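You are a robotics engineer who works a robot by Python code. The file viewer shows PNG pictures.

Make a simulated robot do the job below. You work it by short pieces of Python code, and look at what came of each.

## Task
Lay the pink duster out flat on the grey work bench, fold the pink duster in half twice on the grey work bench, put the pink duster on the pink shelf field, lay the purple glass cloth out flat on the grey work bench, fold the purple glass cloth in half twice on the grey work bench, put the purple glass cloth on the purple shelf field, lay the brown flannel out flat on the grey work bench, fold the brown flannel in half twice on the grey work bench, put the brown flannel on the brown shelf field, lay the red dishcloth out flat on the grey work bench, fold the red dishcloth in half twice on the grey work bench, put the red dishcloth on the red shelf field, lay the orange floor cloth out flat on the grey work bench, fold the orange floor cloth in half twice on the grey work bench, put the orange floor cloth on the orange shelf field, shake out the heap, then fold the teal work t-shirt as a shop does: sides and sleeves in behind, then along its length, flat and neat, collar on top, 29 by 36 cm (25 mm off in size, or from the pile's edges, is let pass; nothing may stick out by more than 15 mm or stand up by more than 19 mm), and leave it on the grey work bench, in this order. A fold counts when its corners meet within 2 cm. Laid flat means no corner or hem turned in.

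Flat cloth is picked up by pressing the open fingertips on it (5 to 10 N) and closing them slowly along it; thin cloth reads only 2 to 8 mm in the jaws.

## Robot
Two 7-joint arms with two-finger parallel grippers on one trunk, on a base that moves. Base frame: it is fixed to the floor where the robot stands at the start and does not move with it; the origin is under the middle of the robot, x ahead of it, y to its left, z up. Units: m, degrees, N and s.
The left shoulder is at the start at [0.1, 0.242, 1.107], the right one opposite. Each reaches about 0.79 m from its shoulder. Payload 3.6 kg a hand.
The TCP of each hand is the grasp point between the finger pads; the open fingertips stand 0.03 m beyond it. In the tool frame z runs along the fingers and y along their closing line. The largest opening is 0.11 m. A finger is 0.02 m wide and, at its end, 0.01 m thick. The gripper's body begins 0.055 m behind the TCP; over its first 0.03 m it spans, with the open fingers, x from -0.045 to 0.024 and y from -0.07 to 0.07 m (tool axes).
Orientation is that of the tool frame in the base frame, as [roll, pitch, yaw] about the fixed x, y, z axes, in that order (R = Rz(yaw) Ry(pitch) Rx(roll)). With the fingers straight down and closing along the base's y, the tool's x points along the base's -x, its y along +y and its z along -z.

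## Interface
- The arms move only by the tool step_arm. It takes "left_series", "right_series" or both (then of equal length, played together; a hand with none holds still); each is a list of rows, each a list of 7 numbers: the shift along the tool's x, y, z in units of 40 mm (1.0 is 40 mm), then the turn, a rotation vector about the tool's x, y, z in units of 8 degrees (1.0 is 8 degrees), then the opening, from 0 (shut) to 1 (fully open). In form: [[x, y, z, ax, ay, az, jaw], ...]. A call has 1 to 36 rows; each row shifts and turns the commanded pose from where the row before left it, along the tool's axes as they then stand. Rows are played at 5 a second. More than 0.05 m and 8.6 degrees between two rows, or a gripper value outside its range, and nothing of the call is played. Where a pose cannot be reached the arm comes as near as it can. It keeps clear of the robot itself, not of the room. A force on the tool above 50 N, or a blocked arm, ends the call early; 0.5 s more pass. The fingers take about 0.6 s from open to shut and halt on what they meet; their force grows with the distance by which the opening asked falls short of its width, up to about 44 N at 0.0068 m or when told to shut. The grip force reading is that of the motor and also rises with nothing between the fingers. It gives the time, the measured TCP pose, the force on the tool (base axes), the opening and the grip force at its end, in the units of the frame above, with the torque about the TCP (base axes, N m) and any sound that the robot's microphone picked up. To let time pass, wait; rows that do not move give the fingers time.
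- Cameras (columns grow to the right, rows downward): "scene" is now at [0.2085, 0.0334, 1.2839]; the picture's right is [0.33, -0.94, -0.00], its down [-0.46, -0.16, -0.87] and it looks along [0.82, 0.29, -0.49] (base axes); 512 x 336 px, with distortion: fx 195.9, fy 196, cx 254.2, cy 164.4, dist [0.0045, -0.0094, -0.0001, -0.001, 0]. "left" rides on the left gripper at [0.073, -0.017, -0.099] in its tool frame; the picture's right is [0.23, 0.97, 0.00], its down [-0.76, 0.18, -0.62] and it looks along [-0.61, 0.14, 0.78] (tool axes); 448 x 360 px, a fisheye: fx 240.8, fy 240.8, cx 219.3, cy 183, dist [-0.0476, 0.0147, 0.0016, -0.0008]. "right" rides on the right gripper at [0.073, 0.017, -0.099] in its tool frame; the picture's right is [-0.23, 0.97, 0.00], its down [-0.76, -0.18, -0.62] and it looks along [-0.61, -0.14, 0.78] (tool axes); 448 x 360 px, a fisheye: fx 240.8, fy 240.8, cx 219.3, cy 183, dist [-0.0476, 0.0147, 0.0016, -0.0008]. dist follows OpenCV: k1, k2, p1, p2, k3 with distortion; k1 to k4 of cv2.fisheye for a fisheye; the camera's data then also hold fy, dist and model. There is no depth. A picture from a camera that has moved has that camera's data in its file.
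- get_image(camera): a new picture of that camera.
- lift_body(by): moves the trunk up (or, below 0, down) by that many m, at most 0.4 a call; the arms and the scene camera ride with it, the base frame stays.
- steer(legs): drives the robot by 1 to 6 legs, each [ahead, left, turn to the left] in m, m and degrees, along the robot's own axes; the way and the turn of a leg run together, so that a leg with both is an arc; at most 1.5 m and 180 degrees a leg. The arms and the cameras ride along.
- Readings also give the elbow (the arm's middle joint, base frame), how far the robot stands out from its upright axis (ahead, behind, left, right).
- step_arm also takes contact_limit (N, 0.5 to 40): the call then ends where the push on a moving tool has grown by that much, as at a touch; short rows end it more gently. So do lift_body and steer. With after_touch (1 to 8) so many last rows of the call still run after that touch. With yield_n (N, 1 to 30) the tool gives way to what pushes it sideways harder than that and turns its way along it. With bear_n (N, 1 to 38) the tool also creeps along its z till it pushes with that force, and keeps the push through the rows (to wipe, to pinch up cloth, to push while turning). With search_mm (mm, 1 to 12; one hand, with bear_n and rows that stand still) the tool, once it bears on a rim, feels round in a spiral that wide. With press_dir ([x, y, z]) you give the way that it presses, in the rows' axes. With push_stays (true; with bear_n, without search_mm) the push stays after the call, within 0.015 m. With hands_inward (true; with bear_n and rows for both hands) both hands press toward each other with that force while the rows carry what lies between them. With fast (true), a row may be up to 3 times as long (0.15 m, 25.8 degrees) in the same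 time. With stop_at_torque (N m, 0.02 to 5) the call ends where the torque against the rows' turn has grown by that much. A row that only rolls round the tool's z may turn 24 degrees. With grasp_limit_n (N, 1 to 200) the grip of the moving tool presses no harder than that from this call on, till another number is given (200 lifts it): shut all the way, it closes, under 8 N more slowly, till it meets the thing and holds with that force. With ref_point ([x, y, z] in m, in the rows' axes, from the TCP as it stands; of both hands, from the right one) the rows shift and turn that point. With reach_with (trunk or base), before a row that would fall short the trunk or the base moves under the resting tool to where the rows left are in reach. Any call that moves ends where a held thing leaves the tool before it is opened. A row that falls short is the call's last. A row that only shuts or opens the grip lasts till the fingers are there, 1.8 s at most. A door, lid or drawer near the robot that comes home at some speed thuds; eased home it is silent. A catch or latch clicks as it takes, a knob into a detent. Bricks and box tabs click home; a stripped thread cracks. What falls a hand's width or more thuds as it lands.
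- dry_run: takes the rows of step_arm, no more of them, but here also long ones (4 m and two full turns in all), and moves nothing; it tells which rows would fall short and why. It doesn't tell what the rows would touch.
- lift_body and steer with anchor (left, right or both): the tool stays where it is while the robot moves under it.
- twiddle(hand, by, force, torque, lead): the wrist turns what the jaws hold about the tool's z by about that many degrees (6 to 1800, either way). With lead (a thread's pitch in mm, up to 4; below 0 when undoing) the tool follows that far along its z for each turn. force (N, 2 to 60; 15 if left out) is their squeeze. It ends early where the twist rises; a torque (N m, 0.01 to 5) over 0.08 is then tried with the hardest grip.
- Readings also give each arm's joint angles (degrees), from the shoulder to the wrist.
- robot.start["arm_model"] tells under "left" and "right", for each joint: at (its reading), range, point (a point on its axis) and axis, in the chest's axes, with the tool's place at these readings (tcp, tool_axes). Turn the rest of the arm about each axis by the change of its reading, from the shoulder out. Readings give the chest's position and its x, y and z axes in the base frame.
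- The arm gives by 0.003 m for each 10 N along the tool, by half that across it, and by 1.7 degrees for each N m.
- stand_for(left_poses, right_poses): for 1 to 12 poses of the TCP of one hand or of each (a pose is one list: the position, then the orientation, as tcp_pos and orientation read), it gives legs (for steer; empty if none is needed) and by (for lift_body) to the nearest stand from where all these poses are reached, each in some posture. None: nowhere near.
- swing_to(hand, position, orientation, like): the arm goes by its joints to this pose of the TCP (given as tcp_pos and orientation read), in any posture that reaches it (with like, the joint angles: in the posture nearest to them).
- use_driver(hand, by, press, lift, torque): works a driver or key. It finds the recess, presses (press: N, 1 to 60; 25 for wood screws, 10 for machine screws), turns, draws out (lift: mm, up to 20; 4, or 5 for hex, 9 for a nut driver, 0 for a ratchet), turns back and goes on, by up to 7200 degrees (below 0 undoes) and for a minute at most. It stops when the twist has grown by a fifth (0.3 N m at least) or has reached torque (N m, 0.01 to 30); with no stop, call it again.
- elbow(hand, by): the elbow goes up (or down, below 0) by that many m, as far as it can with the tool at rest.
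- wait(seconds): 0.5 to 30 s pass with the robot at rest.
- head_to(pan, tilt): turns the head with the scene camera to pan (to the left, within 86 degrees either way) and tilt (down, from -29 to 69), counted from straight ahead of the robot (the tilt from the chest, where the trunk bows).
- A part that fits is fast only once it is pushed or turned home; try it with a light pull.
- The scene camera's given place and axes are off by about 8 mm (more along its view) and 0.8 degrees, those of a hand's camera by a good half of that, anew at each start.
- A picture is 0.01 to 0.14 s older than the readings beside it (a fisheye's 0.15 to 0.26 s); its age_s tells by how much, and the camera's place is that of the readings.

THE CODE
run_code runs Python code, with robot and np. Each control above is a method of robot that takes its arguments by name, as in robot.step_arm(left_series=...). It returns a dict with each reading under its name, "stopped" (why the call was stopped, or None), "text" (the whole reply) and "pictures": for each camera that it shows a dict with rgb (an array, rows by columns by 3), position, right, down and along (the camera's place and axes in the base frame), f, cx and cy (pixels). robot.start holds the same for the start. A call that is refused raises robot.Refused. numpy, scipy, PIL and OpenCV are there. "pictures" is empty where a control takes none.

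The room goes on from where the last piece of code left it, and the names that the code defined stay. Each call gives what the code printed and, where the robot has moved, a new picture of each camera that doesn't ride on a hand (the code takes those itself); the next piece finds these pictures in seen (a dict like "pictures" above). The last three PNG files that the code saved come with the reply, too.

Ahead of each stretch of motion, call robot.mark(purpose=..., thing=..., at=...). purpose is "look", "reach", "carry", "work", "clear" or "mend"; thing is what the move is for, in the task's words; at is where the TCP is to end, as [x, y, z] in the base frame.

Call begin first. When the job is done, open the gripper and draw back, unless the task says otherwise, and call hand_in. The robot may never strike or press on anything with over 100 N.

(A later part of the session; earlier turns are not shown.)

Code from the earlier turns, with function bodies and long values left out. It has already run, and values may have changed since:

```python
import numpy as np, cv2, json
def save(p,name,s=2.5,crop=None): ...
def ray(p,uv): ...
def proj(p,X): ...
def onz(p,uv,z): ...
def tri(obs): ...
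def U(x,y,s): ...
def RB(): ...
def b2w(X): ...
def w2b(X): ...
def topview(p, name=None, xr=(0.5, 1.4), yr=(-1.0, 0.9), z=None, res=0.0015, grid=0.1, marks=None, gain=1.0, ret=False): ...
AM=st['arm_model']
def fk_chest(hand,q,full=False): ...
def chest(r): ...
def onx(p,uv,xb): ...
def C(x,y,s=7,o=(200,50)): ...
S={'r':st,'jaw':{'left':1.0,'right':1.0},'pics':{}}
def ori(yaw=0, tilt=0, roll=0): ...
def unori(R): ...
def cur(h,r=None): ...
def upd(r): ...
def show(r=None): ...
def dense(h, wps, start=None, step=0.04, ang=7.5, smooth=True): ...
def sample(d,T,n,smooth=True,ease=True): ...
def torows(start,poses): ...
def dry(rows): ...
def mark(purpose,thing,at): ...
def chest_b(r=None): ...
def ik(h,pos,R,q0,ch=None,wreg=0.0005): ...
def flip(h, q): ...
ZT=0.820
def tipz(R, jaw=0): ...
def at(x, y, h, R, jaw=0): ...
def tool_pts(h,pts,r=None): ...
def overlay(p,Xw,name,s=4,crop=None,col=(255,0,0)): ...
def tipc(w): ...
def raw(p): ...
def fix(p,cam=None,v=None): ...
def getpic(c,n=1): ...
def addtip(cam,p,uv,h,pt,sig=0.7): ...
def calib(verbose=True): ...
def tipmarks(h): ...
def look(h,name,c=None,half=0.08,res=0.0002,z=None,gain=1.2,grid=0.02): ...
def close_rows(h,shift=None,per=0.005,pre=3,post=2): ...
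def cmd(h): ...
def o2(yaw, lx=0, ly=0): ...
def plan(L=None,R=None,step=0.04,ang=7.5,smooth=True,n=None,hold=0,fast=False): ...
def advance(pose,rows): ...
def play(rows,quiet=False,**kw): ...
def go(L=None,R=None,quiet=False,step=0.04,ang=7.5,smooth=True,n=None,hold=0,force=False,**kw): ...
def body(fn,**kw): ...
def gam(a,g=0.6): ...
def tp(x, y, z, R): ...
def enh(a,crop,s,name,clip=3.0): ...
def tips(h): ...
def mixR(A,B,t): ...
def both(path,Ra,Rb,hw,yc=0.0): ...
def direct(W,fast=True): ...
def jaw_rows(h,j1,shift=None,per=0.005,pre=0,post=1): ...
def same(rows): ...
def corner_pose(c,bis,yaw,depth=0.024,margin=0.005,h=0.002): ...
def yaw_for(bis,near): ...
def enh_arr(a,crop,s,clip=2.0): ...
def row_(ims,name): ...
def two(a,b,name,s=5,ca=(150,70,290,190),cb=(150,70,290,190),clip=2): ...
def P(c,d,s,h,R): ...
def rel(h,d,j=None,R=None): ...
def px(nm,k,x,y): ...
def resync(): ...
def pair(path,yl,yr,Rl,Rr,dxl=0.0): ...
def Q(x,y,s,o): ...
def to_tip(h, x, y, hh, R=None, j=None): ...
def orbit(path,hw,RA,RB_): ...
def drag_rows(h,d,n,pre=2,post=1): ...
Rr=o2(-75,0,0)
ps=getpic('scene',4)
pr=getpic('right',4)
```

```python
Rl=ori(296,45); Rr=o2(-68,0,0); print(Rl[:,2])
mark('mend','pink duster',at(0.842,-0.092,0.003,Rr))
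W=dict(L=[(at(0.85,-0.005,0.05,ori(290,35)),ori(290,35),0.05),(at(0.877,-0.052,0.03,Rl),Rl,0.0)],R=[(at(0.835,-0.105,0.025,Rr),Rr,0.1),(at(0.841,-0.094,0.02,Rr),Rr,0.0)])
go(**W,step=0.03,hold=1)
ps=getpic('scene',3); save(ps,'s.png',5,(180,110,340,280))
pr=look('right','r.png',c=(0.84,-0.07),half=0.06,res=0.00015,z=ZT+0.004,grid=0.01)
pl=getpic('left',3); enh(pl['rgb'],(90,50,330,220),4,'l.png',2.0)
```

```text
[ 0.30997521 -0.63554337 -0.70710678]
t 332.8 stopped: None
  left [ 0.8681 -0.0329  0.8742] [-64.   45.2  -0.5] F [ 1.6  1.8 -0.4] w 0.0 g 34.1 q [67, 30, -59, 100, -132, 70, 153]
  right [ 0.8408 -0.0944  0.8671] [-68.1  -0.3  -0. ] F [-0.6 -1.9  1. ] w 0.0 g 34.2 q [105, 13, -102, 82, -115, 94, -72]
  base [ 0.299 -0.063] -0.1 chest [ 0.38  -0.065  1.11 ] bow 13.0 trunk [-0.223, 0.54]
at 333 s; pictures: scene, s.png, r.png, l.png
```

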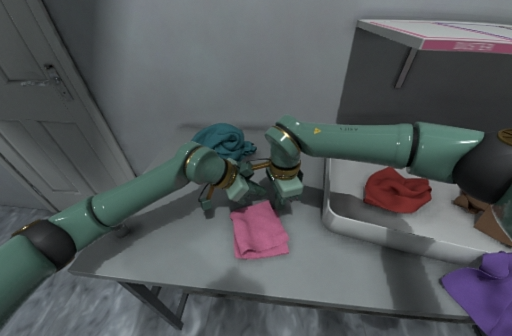

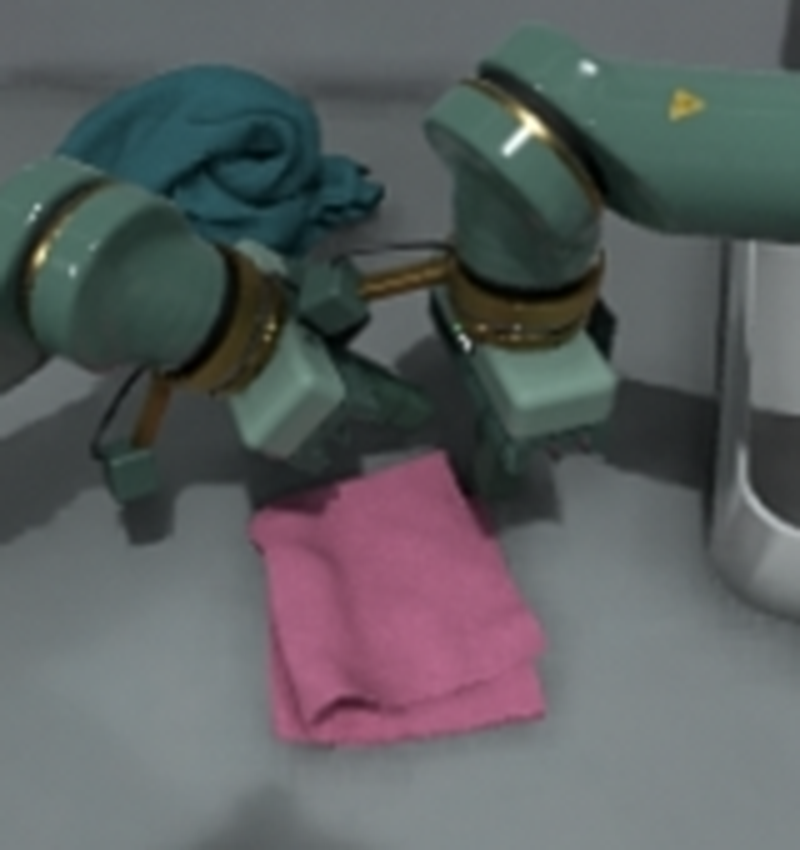

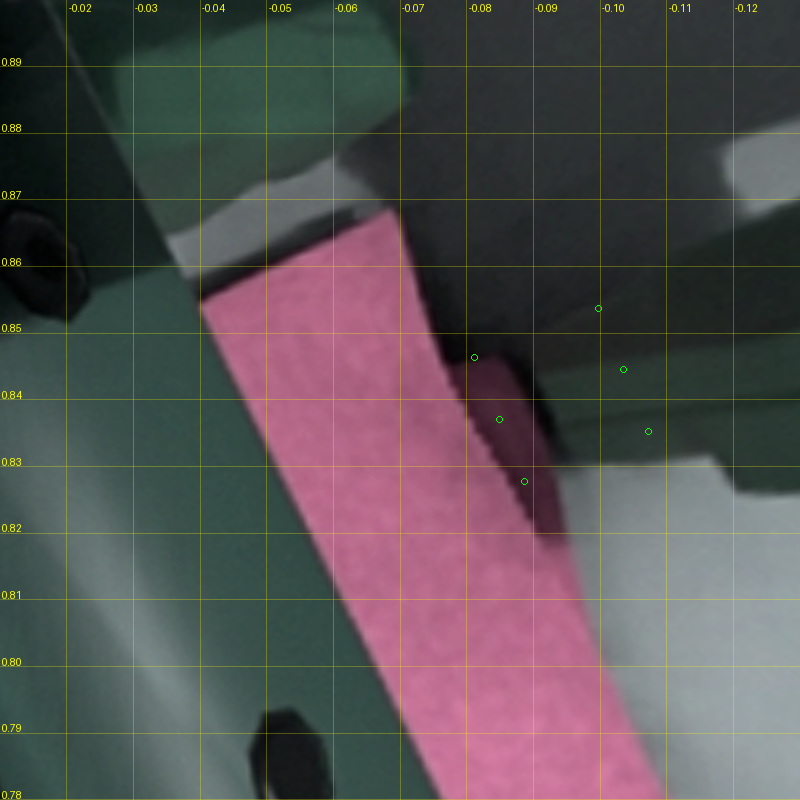

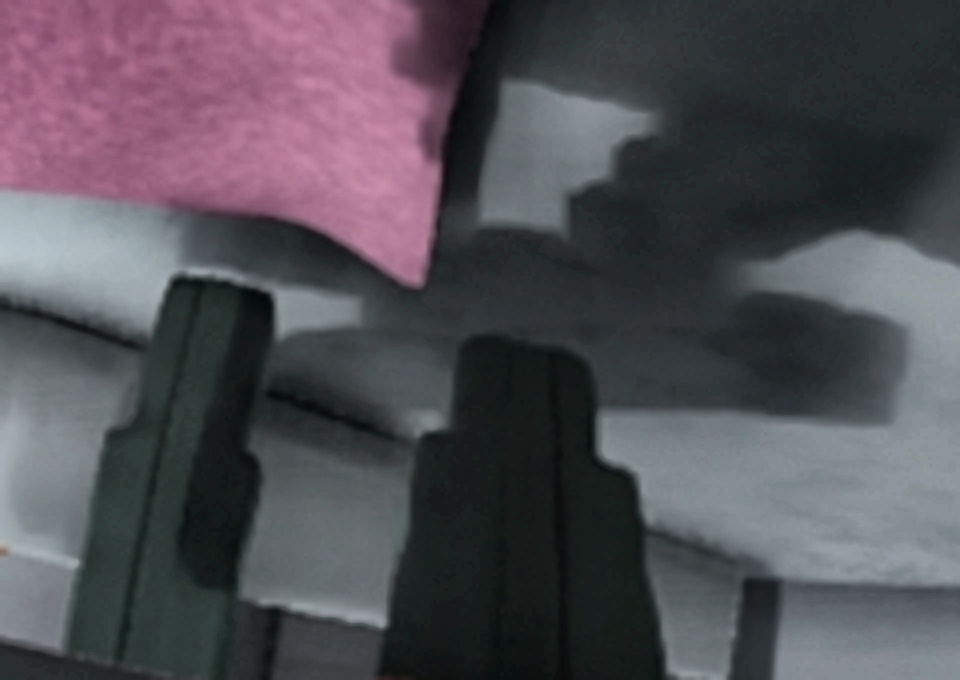

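```python
def uvof(p,x,y,z): return proj(p,b2w([x,y,z]))[0]
X,e=tri([(pr,uvof(pr,0.8685,-0.069,ZT+0.004)),(pl,Q(420,288,4,(90,50)))]); T0=w2b(X); print(T0,e)
n_=np.array([0.9,0.44]); d_=np.array([0.44,-0.9]); f=T0[:2]+0.0115*n_-0.003*d_; print(f)
Rl=ori(296,47)
go(L=[to_tip('left',f[0],f[1],0.002,Rl)],step=0.015,quiet=True)
go(R=[to_tip('right',0.843,-0.0925,0.003,ori(-68,-2))],step=0.015)
play({'right':drag_rows('right',(0.0215,0.007),5,pre=3)},bear_n=3)
ps=getpic('scene',4); enh(ps['rgb'],(210,180,310,270),10,'s.png',2.0)
pr=look('right','r.png',c=(0.82,-0.07),half=0.09,res=0.0002,z=ZT+0.004,grid=0.01)
pl=getpic('left',3); enh(pl['rgb'],(40,30,330,220),4,'l.png',2.0)
```

```text
[ 0.86417498 -0.06485745  0.83617592] [1.2619270449174955, 1.167248578602748]
[ 0.87320498 -0.05709745]
t 334.2 stopped: None
  left [ 0.8631 -0.0382  0.8491] [-63.6  47.1  -0.5] F [-1.1 -0.   0.4] w 0.0 g 33.9 q [62, 30, -59, 100, -134, 65, 154]
  right [ 0.8436 -0.0937  0.8529] [-68.   -2.   -0.1] F [ 0.4 -0.7  0.1] w 0.0 g 33.9 q [103, 13, -101, 80, -114, 92, -73]
  base [ 0.299 -0.063] -0.1 chest [ 0.379 -0.065  1.11 ] bow 13.0 trunk [-0.223, 0.54]
t 336.4 stopped: None
  left [ 0.8632 -0.0382  0.8491] [-63.6  47.1  -0.5] F [-0.2  0.6 -0.1] w 0.0 g 33.9 q [62, 30, -59, 100, -134, 65, 154]
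  right [ 0.865  -0.0865  0.8536] [-68.1  -2.2  -0.2] F [-1.2  0.3  3.5] w 0.0 g 33.7 q [103, 10, -102, 72, -113, 93, -77]
  base [ 0.299 -0.063] -0.1 chest [ 0.379 -0.065  1.11 ] bow 13.0 trunk [-0.223, 0.54]
at 336 s; pictures: scene, s.png, r.png, l.png
```

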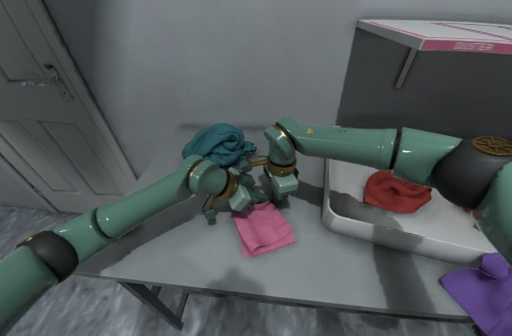

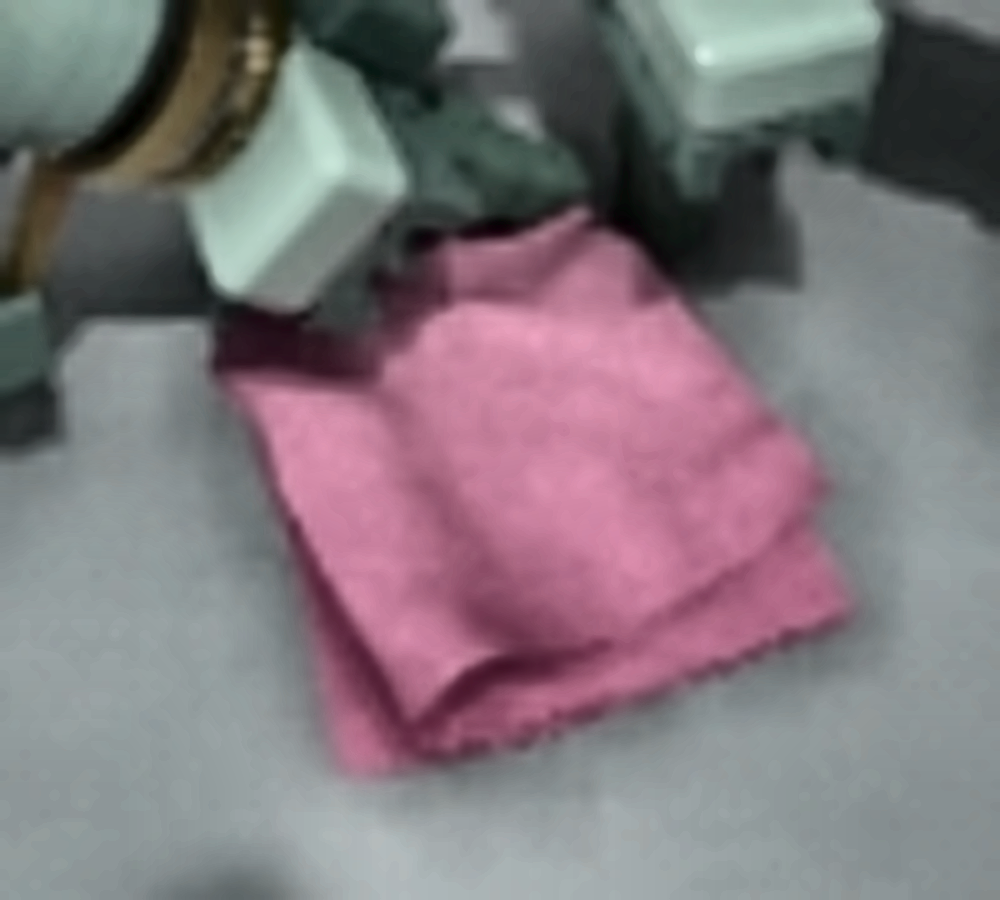

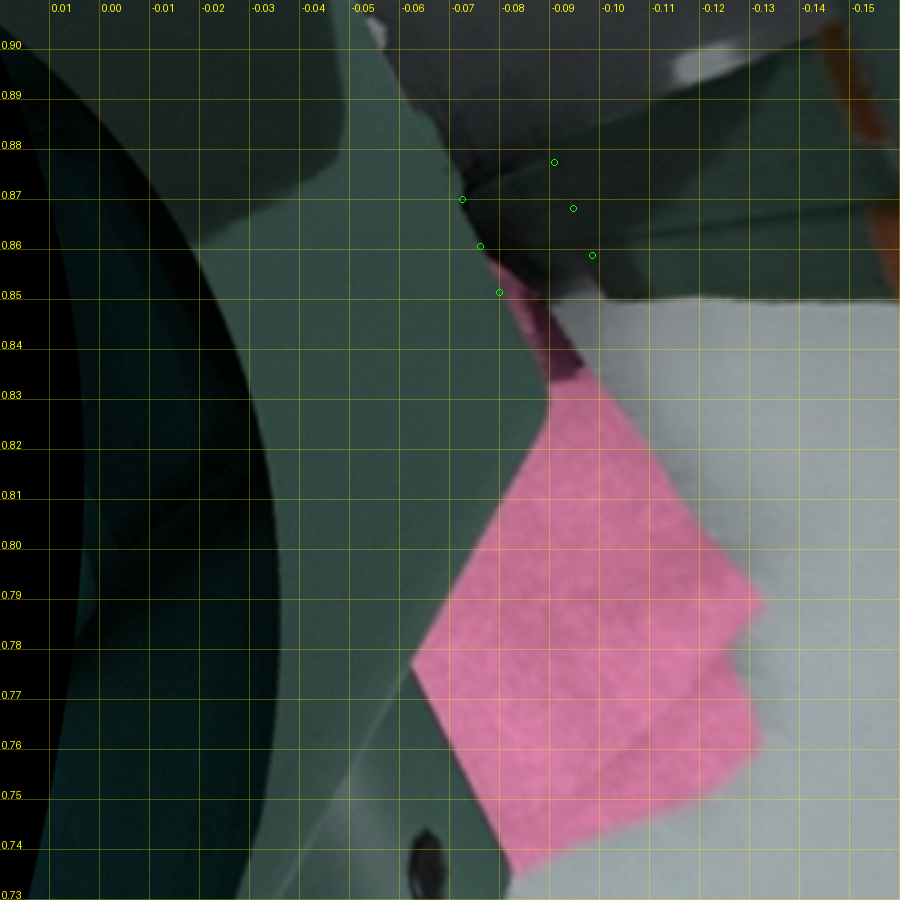

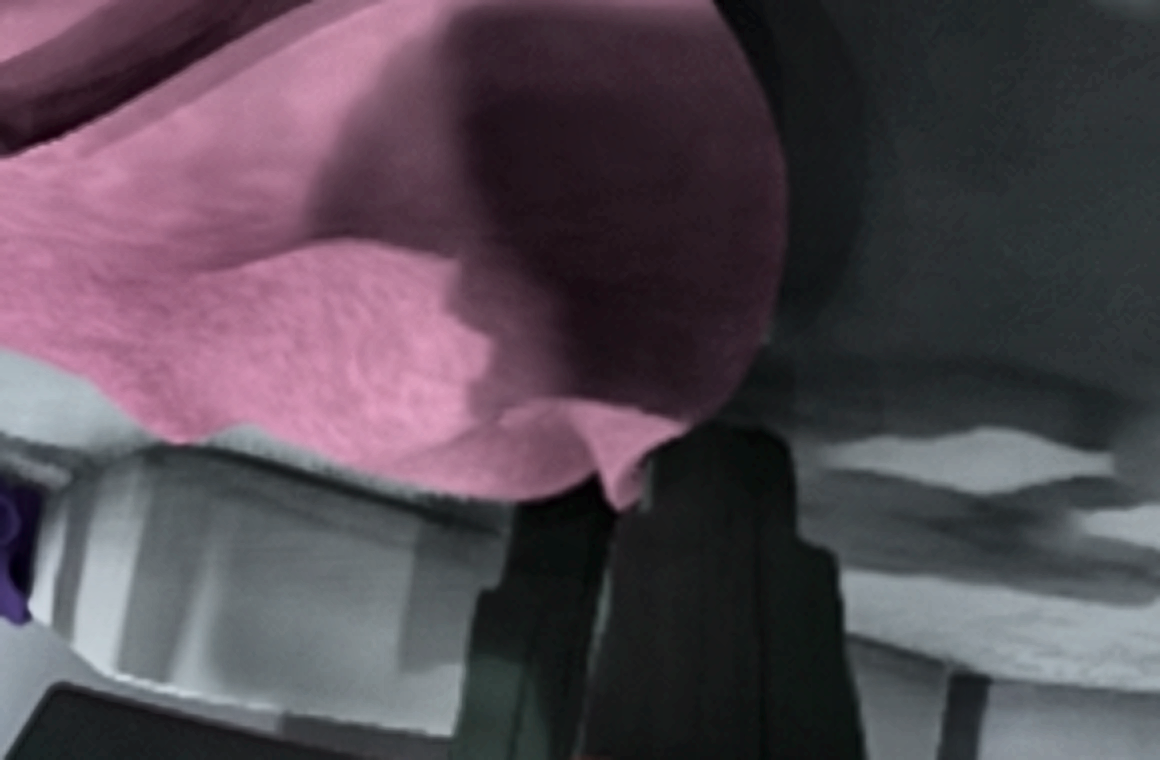

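```python
Rl=o2(200,0,0); Rr=o2(-150,0,10); j=0.029/0.11
mark('mend','pink duster',at(0.79,-0.125,0.004,o2(170)))
W=dict(R=[rel('right',[0.003,-0.012,0.02]),(at(0.84,-0.15,0.09,o2(-85,0,8)),o2(-85,0,8),0.1),(at(0.74,-0.26,0.12,Rr),Rr,j)],
       L=[rel('left',[0.006,0.006,0.006]),(at(0.86,-0.02,0.06,ori(285,30)),ori(285,30),0.1),(at(0.79,-0.085,0.05,Rl),Rl,j)])
go(**W,step=0.035,hold=1)
ps=getpic('scene',4); save(ps,'s.png',2.5)
pl=look('left','l.png',c=(0.79,-0.07),half=0.11,res=0.00022,z=ZT+0.004,grid=0.01)
pr=getpic('right',3); save(pr,'r.png',2.2)
```

```text
t 340.4 stopped: None
  left [ 0.7913 -0.0846  0.8973] [-160.     0.4    0.3] F [-0.6 -0.2 -0.5] w 0.0287 g 0.1 q [104, 8, -94, 88, -121, 104, 67]
  right [ 0.7386 -0.2663  0.9702] [-150.3   -4.7   -8.4] F [-0.2  0.8  1. ] w 0.029 g 0.0 q [109, 56, -87, 121, -112, 104, 3]
  base [ 0.299 -0.063] -0.1 chest [ 0.38  -0.065  1.11 ] bow 13.0 trunk [-0.223, 0.54]
at 340 s; pictures: scene, s.png, l.png, r.png
```

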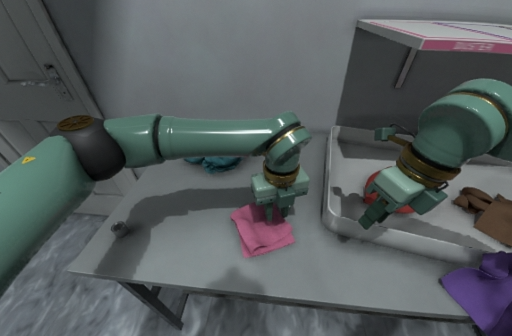

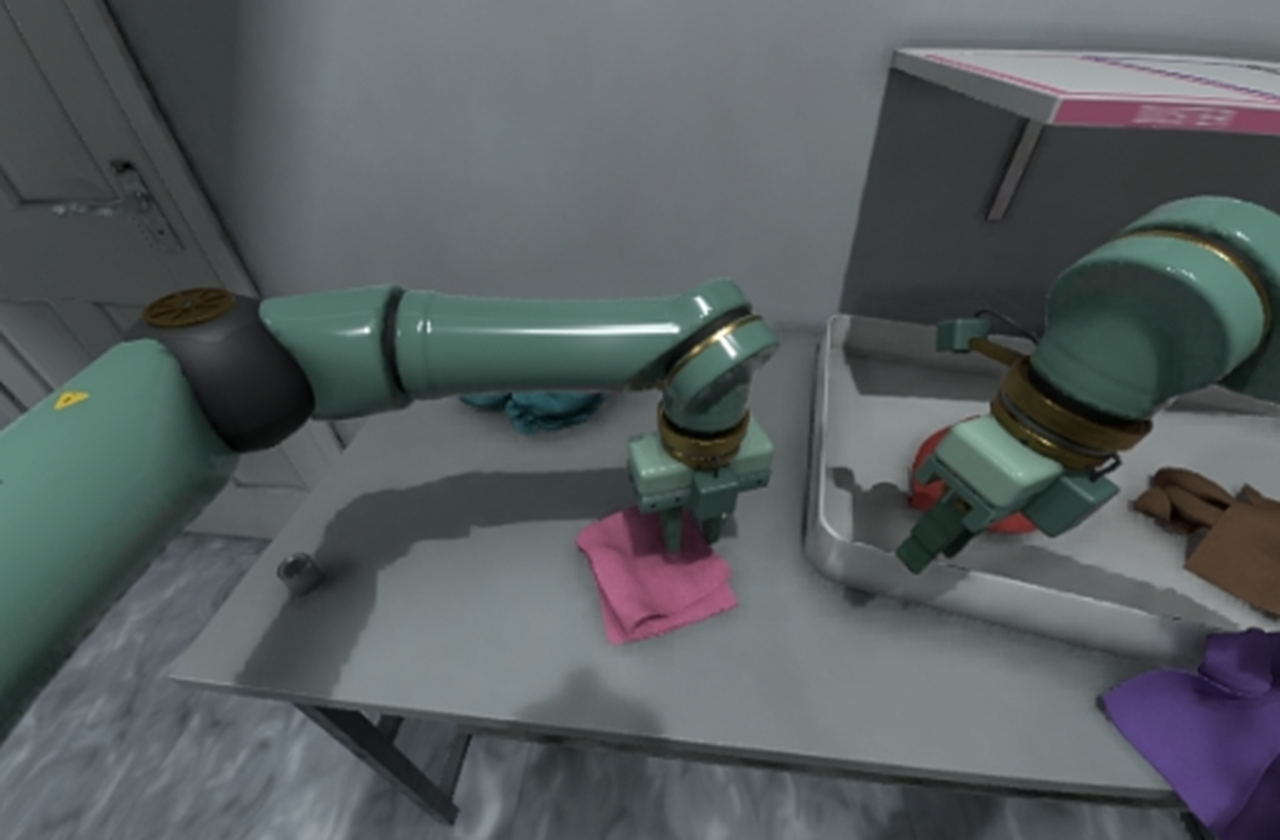

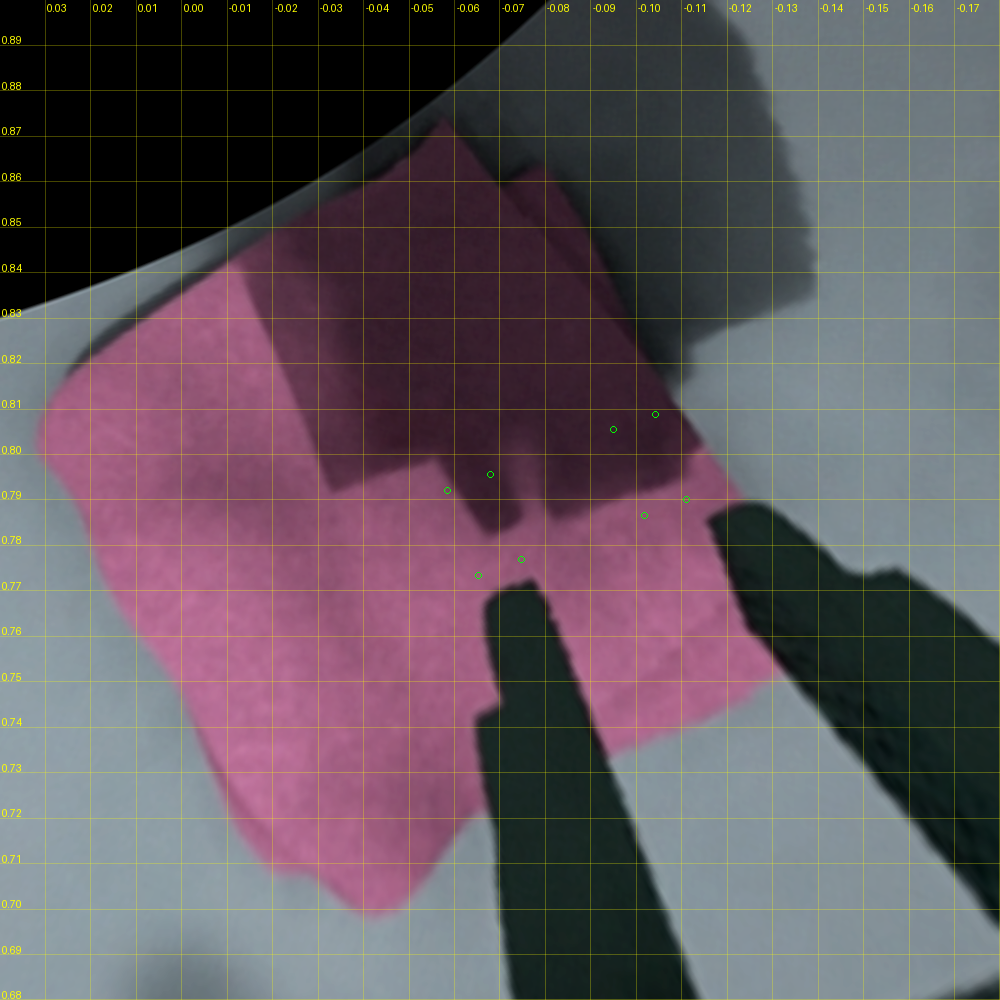

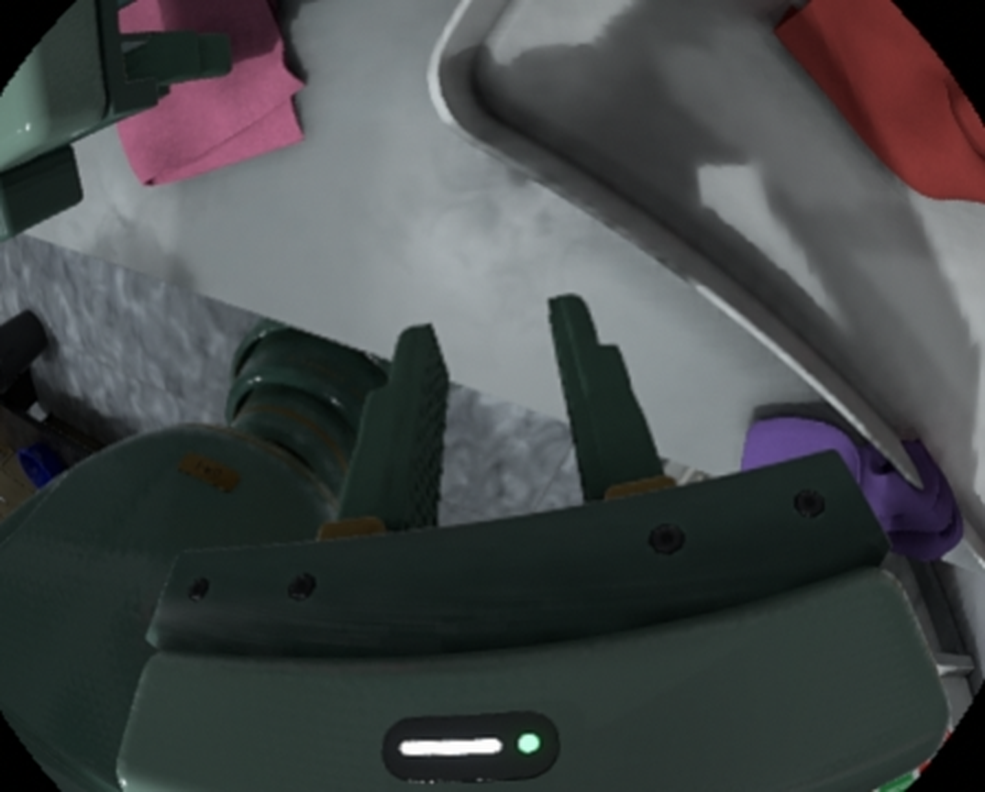

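```python
enh(ps['rgb'],(265,215,305,255),20,'s.png',2.0)
enh(pr['rgb'],(105,20,155,75),16,'r.png',2.0)
```

```text
at 340 s; pictures: s.png, r.png
```

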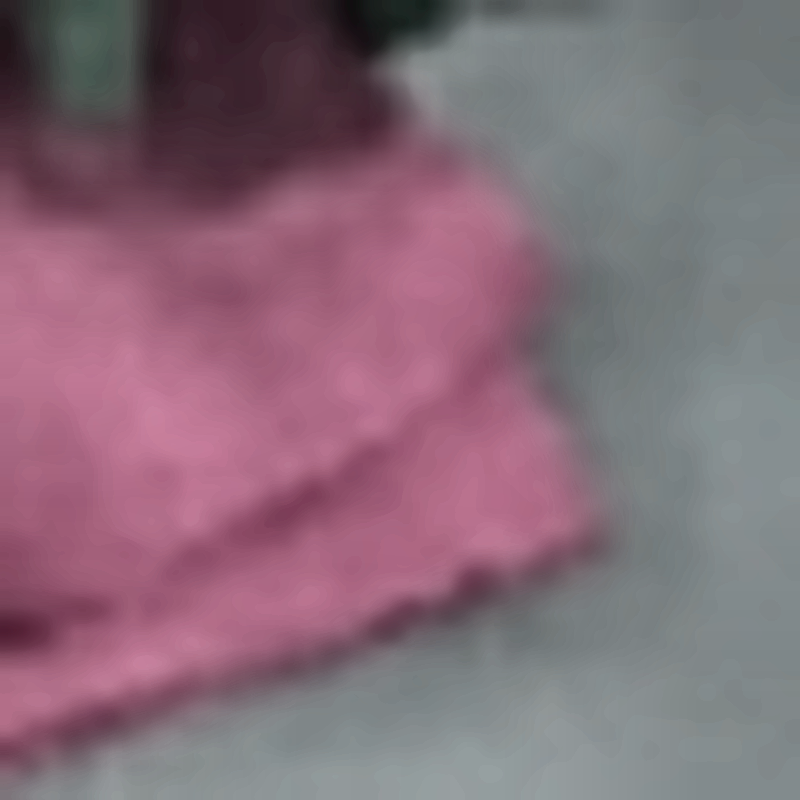

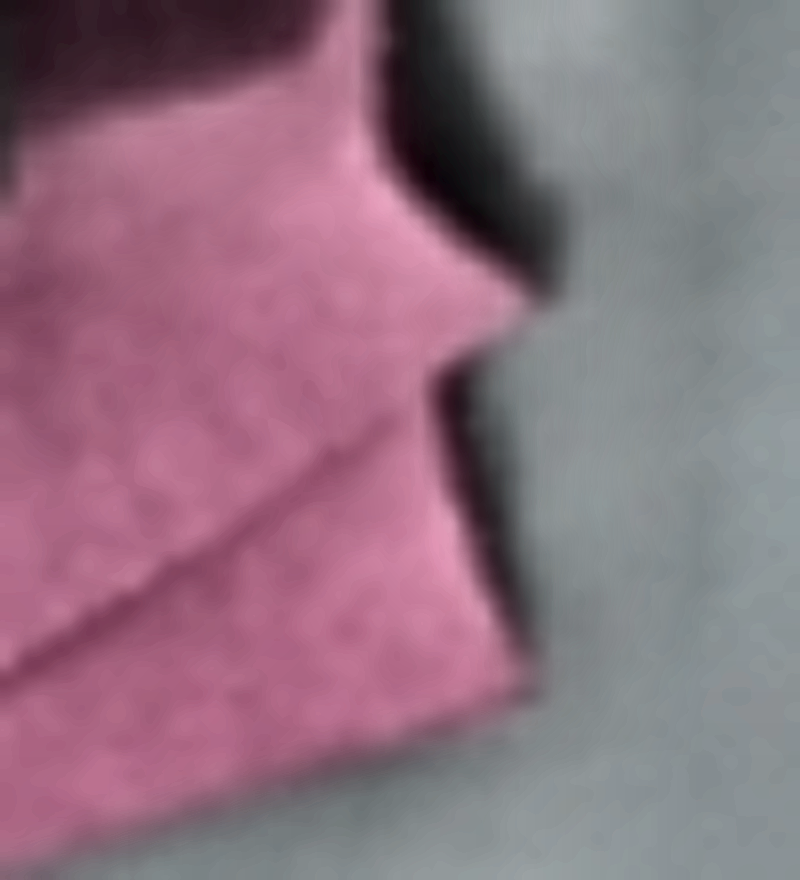

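```python
Rl=o2(300,0,0); j=0.027/0.11
mark('mend','pink duster',at(0.815,0.017,0.004,Rl))
Rr=o2(-100,0,10)
go(L=[(at(0.80,-0.02,0.05,o2(255)),o2(255),j),(at(0.815,0.018,0.032,Rl),Rl,j)],R=[(at(0.78,-0.22,0.10,o2(-125,0,10)),o2(-125,0,10),j),(at(0.84,-0.17,0.08,Rr),Rr,j)],step=0.035,hold=1)
ps=getpic('scene',4); enh(ps['rgb'],(210,180,310,270),8,'s.png',2.0)
pl=look('left','l.png',c=(0.81,0.0),half=0.07,res=0.00018,z=ZT+0.008,grid=0.01)
pr=getpic('right',3); save(pr,'r.png',2.2)
```

```text
t 343.8 stopped: None
  left [0.8148 0.0165 0.8771] [-59.8   0.1  -0.4] F [-0.1 -0.8  0.2] w 0.0268 g 0.0 q [93, 24, -83, 95, -136, 114, 153]
  right [ 0.838  -0.1764  0.9294] [-100.1   -9.7   -1.4] F [ 0.5 -0.4 -0.3] w 0.0277 g 0.1 q [107, 32, -94, 95, -111, 95, -47]
  base [ 0.299 -0.063] -0.1 chest [ 0.379 -0.065  1.11 ] bow 13.0 trunk [-0.223, 0.54]
at 344 s; pictures: scene, s.png, l.png, r.png
```

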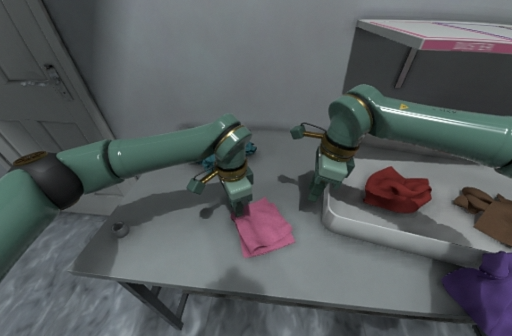

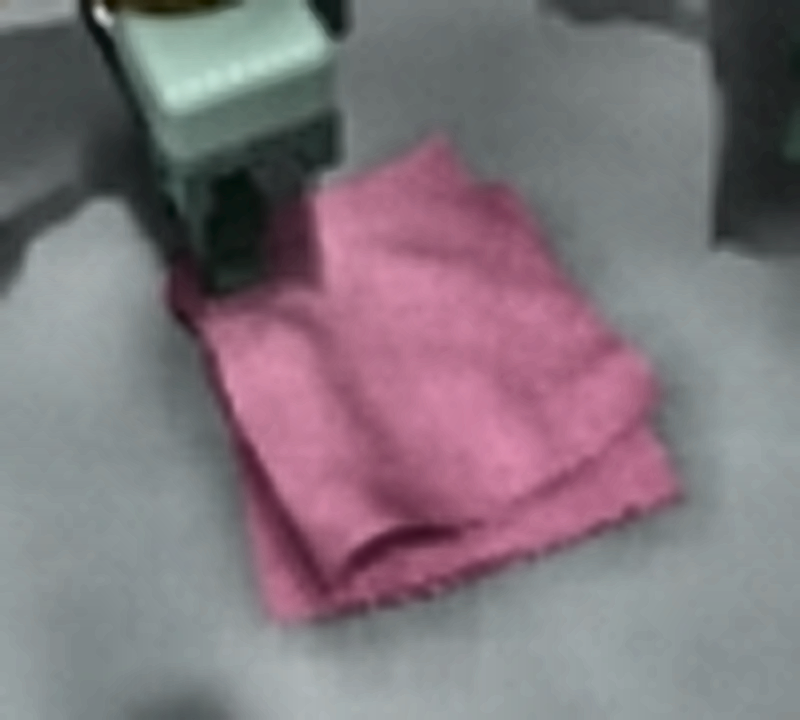

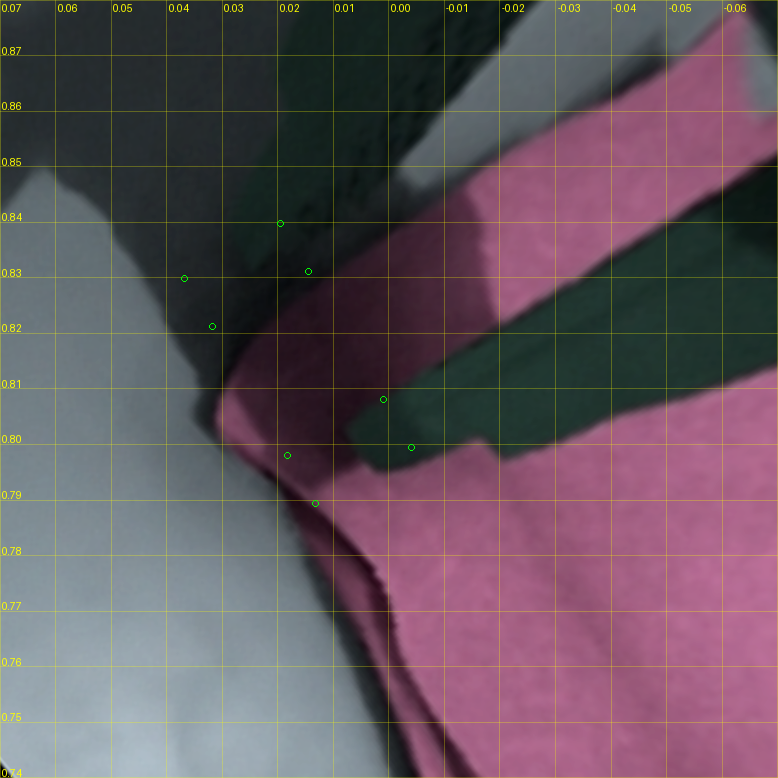

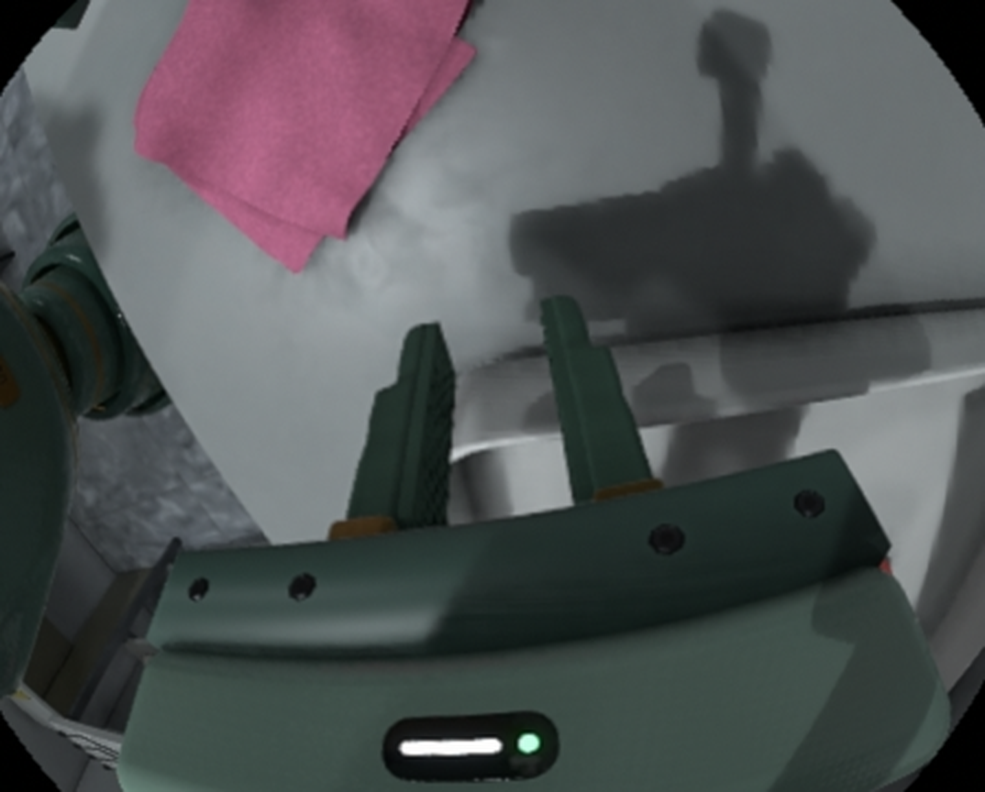

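```python
u=np.array([0.866,0.5,0])
go(L=[to_tip('left',0.8168,0.0182,0.005)],step=0.015,quiet=True)
play({'left':close_rows('left',shift=-u*0.012,pre=2,post=2,per=0.004)},bear_n=4)
pl=getpic('left',3); enh(pl['rgb'],(90,40,330,220),4,'l.png',2.0)
ps=getpic('scene',4); enh(ps['rgb'],(210,180,310,270),8,'s.png',2.0)
```

```text
t 346.9 stopped: None
  left [0.8079 0.0121 0.8535] [-59.8   0.1  -0.1] F [1.  0.6 3.9] w 0.0 g 12.5 q [90, 24, -84, 96, -138, 112, 155]
  right [ 0.8378 -0.1763  0.9295] [-100.3   -9.7   -1.4] F [ 0.4 -0.  -0.3] w 0.0277 g 0.0 q [107, 33, -94, 95, -111, 95, -47]
  base [ 0.299 -0.063] -0.1 chest [ 0.379 -0.065  1.11 ] bow 13.0 trunk [-0.223, 0.54]
at 347 s; pictures: scene, l.png, s.png
```

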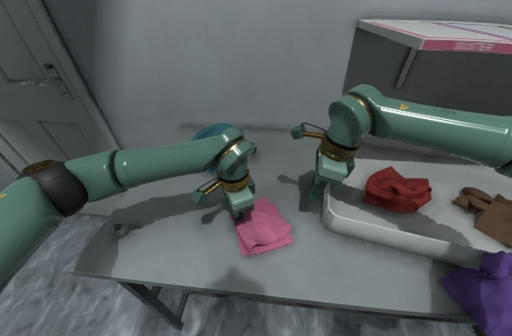

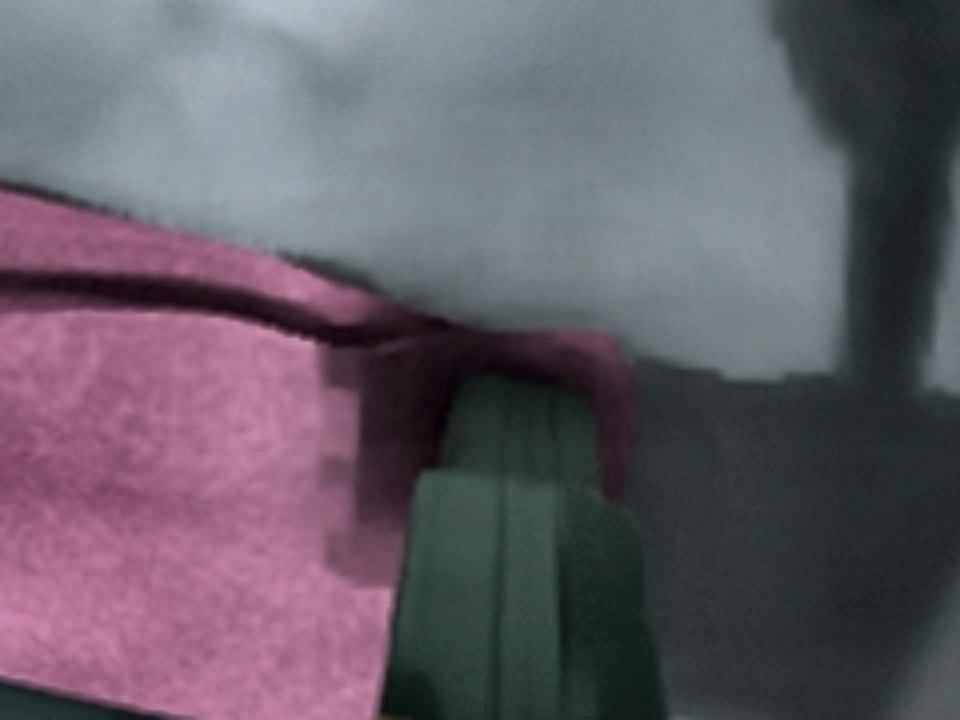

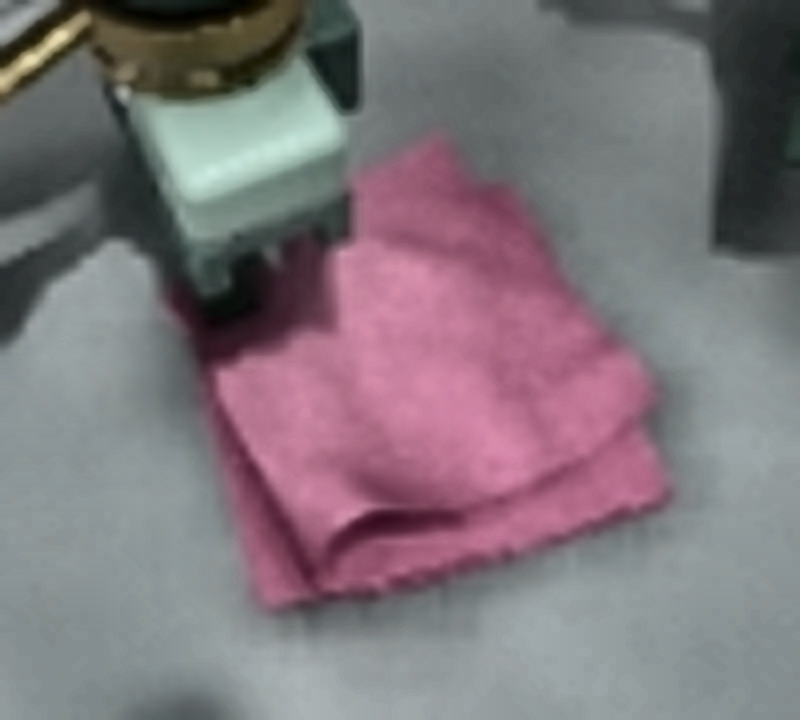

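```python
print(S['r']['text'][-1500:])
def side(h,az,pitch=0,cam=1):
    # fingers level, pointing at azimuth az (bench), closing upright; cam=+1: camera on the hand's left side
    z=np.array([np.cos(np.radians(az))*np.cos(np.radians(pitch)),np.sin(np.radians(az))*np.cos(np.radians(pitch)),-np.sin(np.radians(pitch))])
    x=cam*np.array([-np.sin(np.radians(az)),np.cos(np.radians(az)),0])
    return np.stack([x,np.cross(z,x),z],1)
for az in(40,55):
  for cam in(1,-1):
    R_=side('right',az,10,cam)
    for y0 in(-0.03,):
        mid=mixR(cur('right')[1],R_,0.5)
        rows=plan(R=[(np.array([0.65,-0.2,0.95]),mid,0.3),(tp(0.58,y0-0.04,ZT+0.01,R_),R_,0.3),(tp(0.625,y0,ZT+0.003,R_),R_,0.3)])
        print(az,cam,len(rows['right']),dry(rows)[:600])
```

```text
clock: 346.9
left_tcp_pos: [0.6074, 0.5328, 0.8535]
left_orientation: [-179.9, 0.1, 160.6]
left_force: [0.4, 1.1, 3.9]
left_mean force: [1.16, 1.05, 4.5]
left_wrist_torque: [0.03, -0.03, 0.0]
left_grip_width: 0.0
left_finger_force: 12.5
left_joint angles: [89.8, 23.9, -84.0, 95.9, -138.3, 111.9, 154.9]
left_elbow: [0.3447, 0.6604, 1.0407]
right_tcp_pos: [0.7523, 0.4087, 0.9295]
right_orientation: [-178.6, -9.7, 120.1]
right_force: [0.3, 0.2, -0.3]
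right_mean force: [-0.18, -0.08, -0.01]
right_wrist_torque: [-0.07, 0.0, 0.0]
right_grip_width: 0.0277
right_finger_force: 0.0
right_joint angles: [107.0, 32.6, -93.5, 95.0, -111.2, 95.3, -46.8]
right_elbow: [0.8079, 0.0933, 1.1213]
left joints allow a turn about the tool's z of: [340.0, -30.0]
trunk travel left (down, up): [-0.223, 0.54]
robot x, y, heading: [0.2685, 0.146, 40.3]
stands out: [0.599, 0.308, 0.405, 0.45]
chest position: [0.3309, 0.1966, 1.1101]
chest axes: [[0.7428, 0.6305, -0.2254], [-0.6471, 0.7624, 0.0], [0.1718, 0.1458, 0.9743]]
head pan, tilt: [5.0, 40.1]
40 1 15 right hand would fall short: row 5, 6, 7, 8, 9, 10, 11, 12, 13 (row 5: joint 4 at its end (1 is at the shoulder); short by 0.014 m and 3.0 degrees; the last pose is in reach with the trunk moved by 0.05 m; with reach_with the robot looks for a place from which the rows are in reach)
40 -1 20 right hand would fall short: row 9, 10, 11, 12, 13, 14, 15, 16, 17, 18 (row 9: joint 4 at its end (1 is at the shoulder); short by 0.012 m and 6.0 degrees; the last pose is in reach with the trunk moved by 0.05 m; with reach_with the robot looks for a place from which the rows are in reach)
55 1 15 right hand would fall short: row 5, 6, 7, 8, 9, 10, 11, 12, 13 (row 5: joint 4 at its end (1 is at the shoulder); short by 0.012 m and 3.0 degrees; the last pose is in reach with the trunk moved by 0.05 m; with reach_with the robot looks for a place from which the rows are in reach)
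55 -1 19 right hand would fall short: row 9, 10, 11, 12, 13, 14, 15, 16 (row 9: joint 4 at its end (1 is at the shoulder); short by 0.003 m and 1.0 degrees; another posture of the arm reaches the last pose; with reach_with the robot looks for a place from which the rows are in reach)
at 347 s; pictures: scene
```

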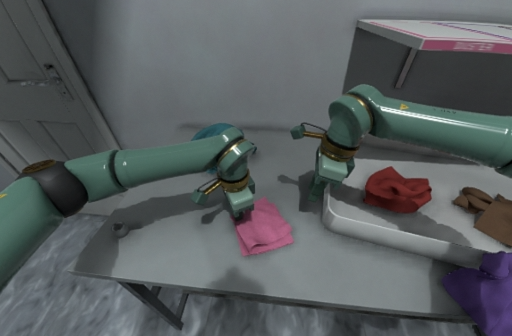

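```python
for az in(-50,-62):
  for cam in(1,-1):
    R_=side('left',az,10,cam); d=R_[:,2]
    for y0 in(-0.12,-0.17):
        mid=mixR(cur('left')[1],R_,0.5)
        rows=plan(L=[rel('left',[0,0,0.04]),(np.array([0.68,-0.02,0.93]),mid,0.3),(tp(*(np.array([0.625,y0,ZT+0.012])-0.07*d),R_),R_,0.3),(tp(0.625,y0,ZT+0.003,R_),R_,0.3)])
        print(az,cam,y0,len(rows['left']),dry(rows)[:300])
```

```text
-50 1 -0.12 18 left hand would fall short: row 8, 9, 10, 11, 12, 13, 14, 15, 16, 17, 18 (row 8: joint 4, 5, 7 at its end (1 is at the shoulder); short by 0.007 m and 2.0 degrees; the last pose is in reach with the trunk moved by 0.05 m; with reach_with the robot looks for a place from which the rows are in reach)
-50 1 -0.17 18 left hand would fall short: row 8, 9, 10, 11, 12, 13, 14, 15, 16, 17, 18 (row 8: joint 4, 5, 7 at its end (1 is at the shoulder); short by 0.007 m and 2.0 degrees; the last pose is in reach with the trunk moved by 0.05 m; with reach_with the robot looks for a place from which the rows are in reach)
-50 -1 -0.12 19 left hand would fall short: row 8, 9, 10, 11, 12, 13 (row 8: joint 5, 7 at its end (1 is at the shoulder); short by 0.013 m and 4.0 degrees; the last pose is in reach with the trunk moved by 0.05 m; with reach_with the robot looks for a place from which the rows are in reach)
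-50 -1 -0.17 19 left hand would fall short: row 8, 9, 10, 11, 12, 13, 14, 19 (row 8: joint 5, 7 at its end (1 is at the shoulder); short by 0.012 m and 4.0 degrees; the last pose is in reach with the trunk moved by 0.05 m; with reach_with the robot looks for a place from which the rows are in reach)
-62 1 -0.12 19 left hand would fall short: row 9, 10, 11, 12, 13, 14, 15, 16, 17, 18, 19 (row 9: joint 4, 5 at its end (1 is at the shoulder); short by 0.017 m and 7.0 degrees; another posture of the arm reaches the last pose; with reach_with the robot looks for a place from which the rows are in reach)
-62 1 -0.17 19 left hand would fall short: row 9, 10, 11, 12, 13, 14, 15, 16, 17, 18, 19 (row 9: joint 4, 5 at its end (1 is at the shoulder); short by 0.018 m and 7.0 degrees; another posture of the arm reaches the last pose; with reach_with the robot looks for a place from which the rows are in reach)
-62 -1 -0.12 18 left hand would fall short: row 9, 10, 11, 16 (row 9: joint 5, 7 at its end (1 is at the shoulder); short by 0.019 m and 8.0 degrees; the last pose is in reach with the trunk moved by 0.05 m; with reach_with the robot looks for a place from which the rows are in reach)
-62 -1 -0.17 18 left hand would fall short: row 9, 10, 11, 12, 18 (row 9: joint 5, 7 at its end (1 is at the shoulder); short by 0.019 m and 8.0 degrees; the last pose is in reach with the trunk moved by 0.05 m; with reach_with the robot looks for a place from which the rows are in reach)
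at 347 s; pictures: scene
```

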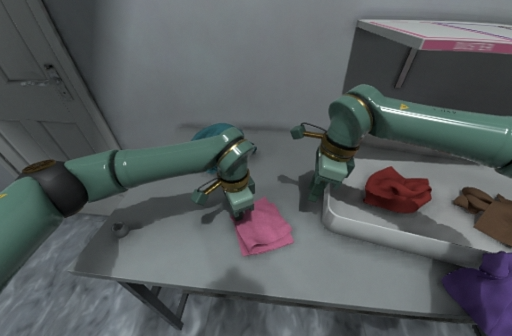

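```python
print(AM['left']['range']); print(AM['right']['range'])
def margins(h,q):
    rg=np.array(AM[h]['range']); return np.minimum(q-rg[:,0],rg[:,1]-q)
def follow(h,poses,q0,ch):
    q=np.array(q0,float); worst=0
    for p,R_ in poses:
        q,e=ik(h,p,R_,q,ch); worst=max(worst,e)
    return q,worst
c,Rc=chest_b()
for h,sg in(('right',1),('left',-1)):
  q0=S['r'][h+'_joint angles']; p0,R0c=cur(h)
  for back,up in((0,0),(0,0.1),(0.1,0),(0.1,0.1)):
    for az in(45,65):
      for cam in(1,-1):
        R_=side(h,sg*az,10,cam); y0=-0.063+sg*0.09; p1=tp(0.625,y0,ZT+0.003,R_)
        poses=[(p0+(p1-p0)*t,mixR(R0c,R_,t)) for t in np.linspace(0,1,15)]
        q,w=follow(h,poses,q0,(c+np.array([-back,0,up]),Rc))
        print(h,back,up,az,cam,q.round().astype(int),'err %.3f'%w,'margin',margins(h,q).min().round())
```

```text
[[-66.0, 170.0], [-23.0, 147.0], [-147.0, 147.0], [2.0, 144.0], [-164.0, 164.0], [-164.0, 164.0], [-172.0, 172.0]]
[[-66.0, 170.0], [-23.0, 147.0], [-147.0, 147.0], [2.0, 144.0], [-164.0, 164.0], [-164.0, 164.0], [-172.0, 172.0]]
right 0 0 45 1 [ 130  -21 -119  133 -162   91   16] err 0.142 margin 2.0
right 0 0 45 -1 [ -36  -18  -31  129 -149   41    0] err 0.007 margin 5.0
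right 0 0 65 1 [ -12    5  -34  129 -147   50 -157] err 0.037 margin 15.0
right 0 0 65 -1 [   4   22  -51  129 -162   32   63] err 0.000 margin 2.0
right 0 0.1 45 1 [ 113  -21 -145  110 -162   52   23] err 0.192 margin 2.0
right 0 0.1 45 -1 [ -16    6  -42  109 -160    5   52] err 0.000 margin 4.0
right 0 0.1 65 1 [  -1   18  -46  109 -117   21 -164] err 0.035 margin 8.0
right 0 0.1 65 -1 [   8   25  -58  109 -134    9   47] err 0.000 margin 30.0
right 0.1 0 45 1 [ -14  -19  -25  120 -159   47 -163] err 0.057 margin 4.0
right 0.1 0 45 -1 [ -15  -21  -24  120 -159   48   15] err 0.001 margin 2.0
right 0.1 0 65 1 [  24   23  -52  116 -148   29 -113] err 0.007 margin 16.0
right 0.1 0 65 -1 [  25   23  -53  116 -149   28   69] err 0.000 margin 15.0
right 0.1 0.1 45 1 [  -7   -7  -27  101 -130   24 -170] err 0.051 margin 2.0
right 0.1 0.1 45 -1 [   1    5  -40  101 -160   12   60] err 0.000 margin 4.0
right 0.1 0.1 65 1 [  32   26  -69   98 -140    1 -104] err 0.004 margin 24.0
right 0.1 0.1 65 -1 [  24   22  -59   98 -102   10   27] err 0.000 margin 45.0
left 0 0 45 1 [ 117   -5 -115  131 -162   80  170] err 0.158 margin 2.0
left 0 0 45 -1 [ -39  -21  -28  129 -143   44  170] err 0.037 margin 2.0
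left 0 0 65 1 [  -4   16  -42  129 -151   39   43] err 0.112 margin 13.0
left 0 0 65 -1 [ -25  -21  -18  129 -153   79  168] err 0.015 margin 2.0
left 0 0.1 45 1 [ 105  -11 -127  115 -162   69  170] err 0.184 margin 2.0
left 0 0.1 45 -1 [ -31  -20  -19  110 -119   40  151] err 0.014 margin 3.0
left 0 0.1 65 1 [   0   20  -48  110 -116   18   18] err 0.101 margin 34.0
left 0 0.1 65 -1 [ -19  -12  -16  110 -132   63  159] err 0.000 margin 11.0
left 0.1 0 45 1 [ 111   13 -119  119 -162   47  170] err 0.138 margin 2.0
left 0.1 0 45 -1 [ -16  -21  -19  116 -135   46  170] err 0.049 margin 2.0
left 0.1 0 65 1 [  12   12  -37  117 -140   43   40] err 0.067 margin 24.0
left 0.1 0 65 -1 [  -3  -21  -10  115 -150   81  170] err 0.013 margin 2.0
left 0.1 0.1 45 1 [  95   12 -123  101 -162   28  170] err 0.159 margin 2.0
left 0.1 0.1 45 -1 [ -13  -21  -15  102 -130   40  168] err 0.002 margin 2.0
left 0.1 0.1 65 1 [  31   26  -69   98 -124    1   60] err 0.069 margin 40.0
left 0.1 0.1 65 -1 [  -1  -13  -12   98 -133   65  165] err 0.000 margin 7.0
at 347 s; pictures: none, as the robot has not moved
```

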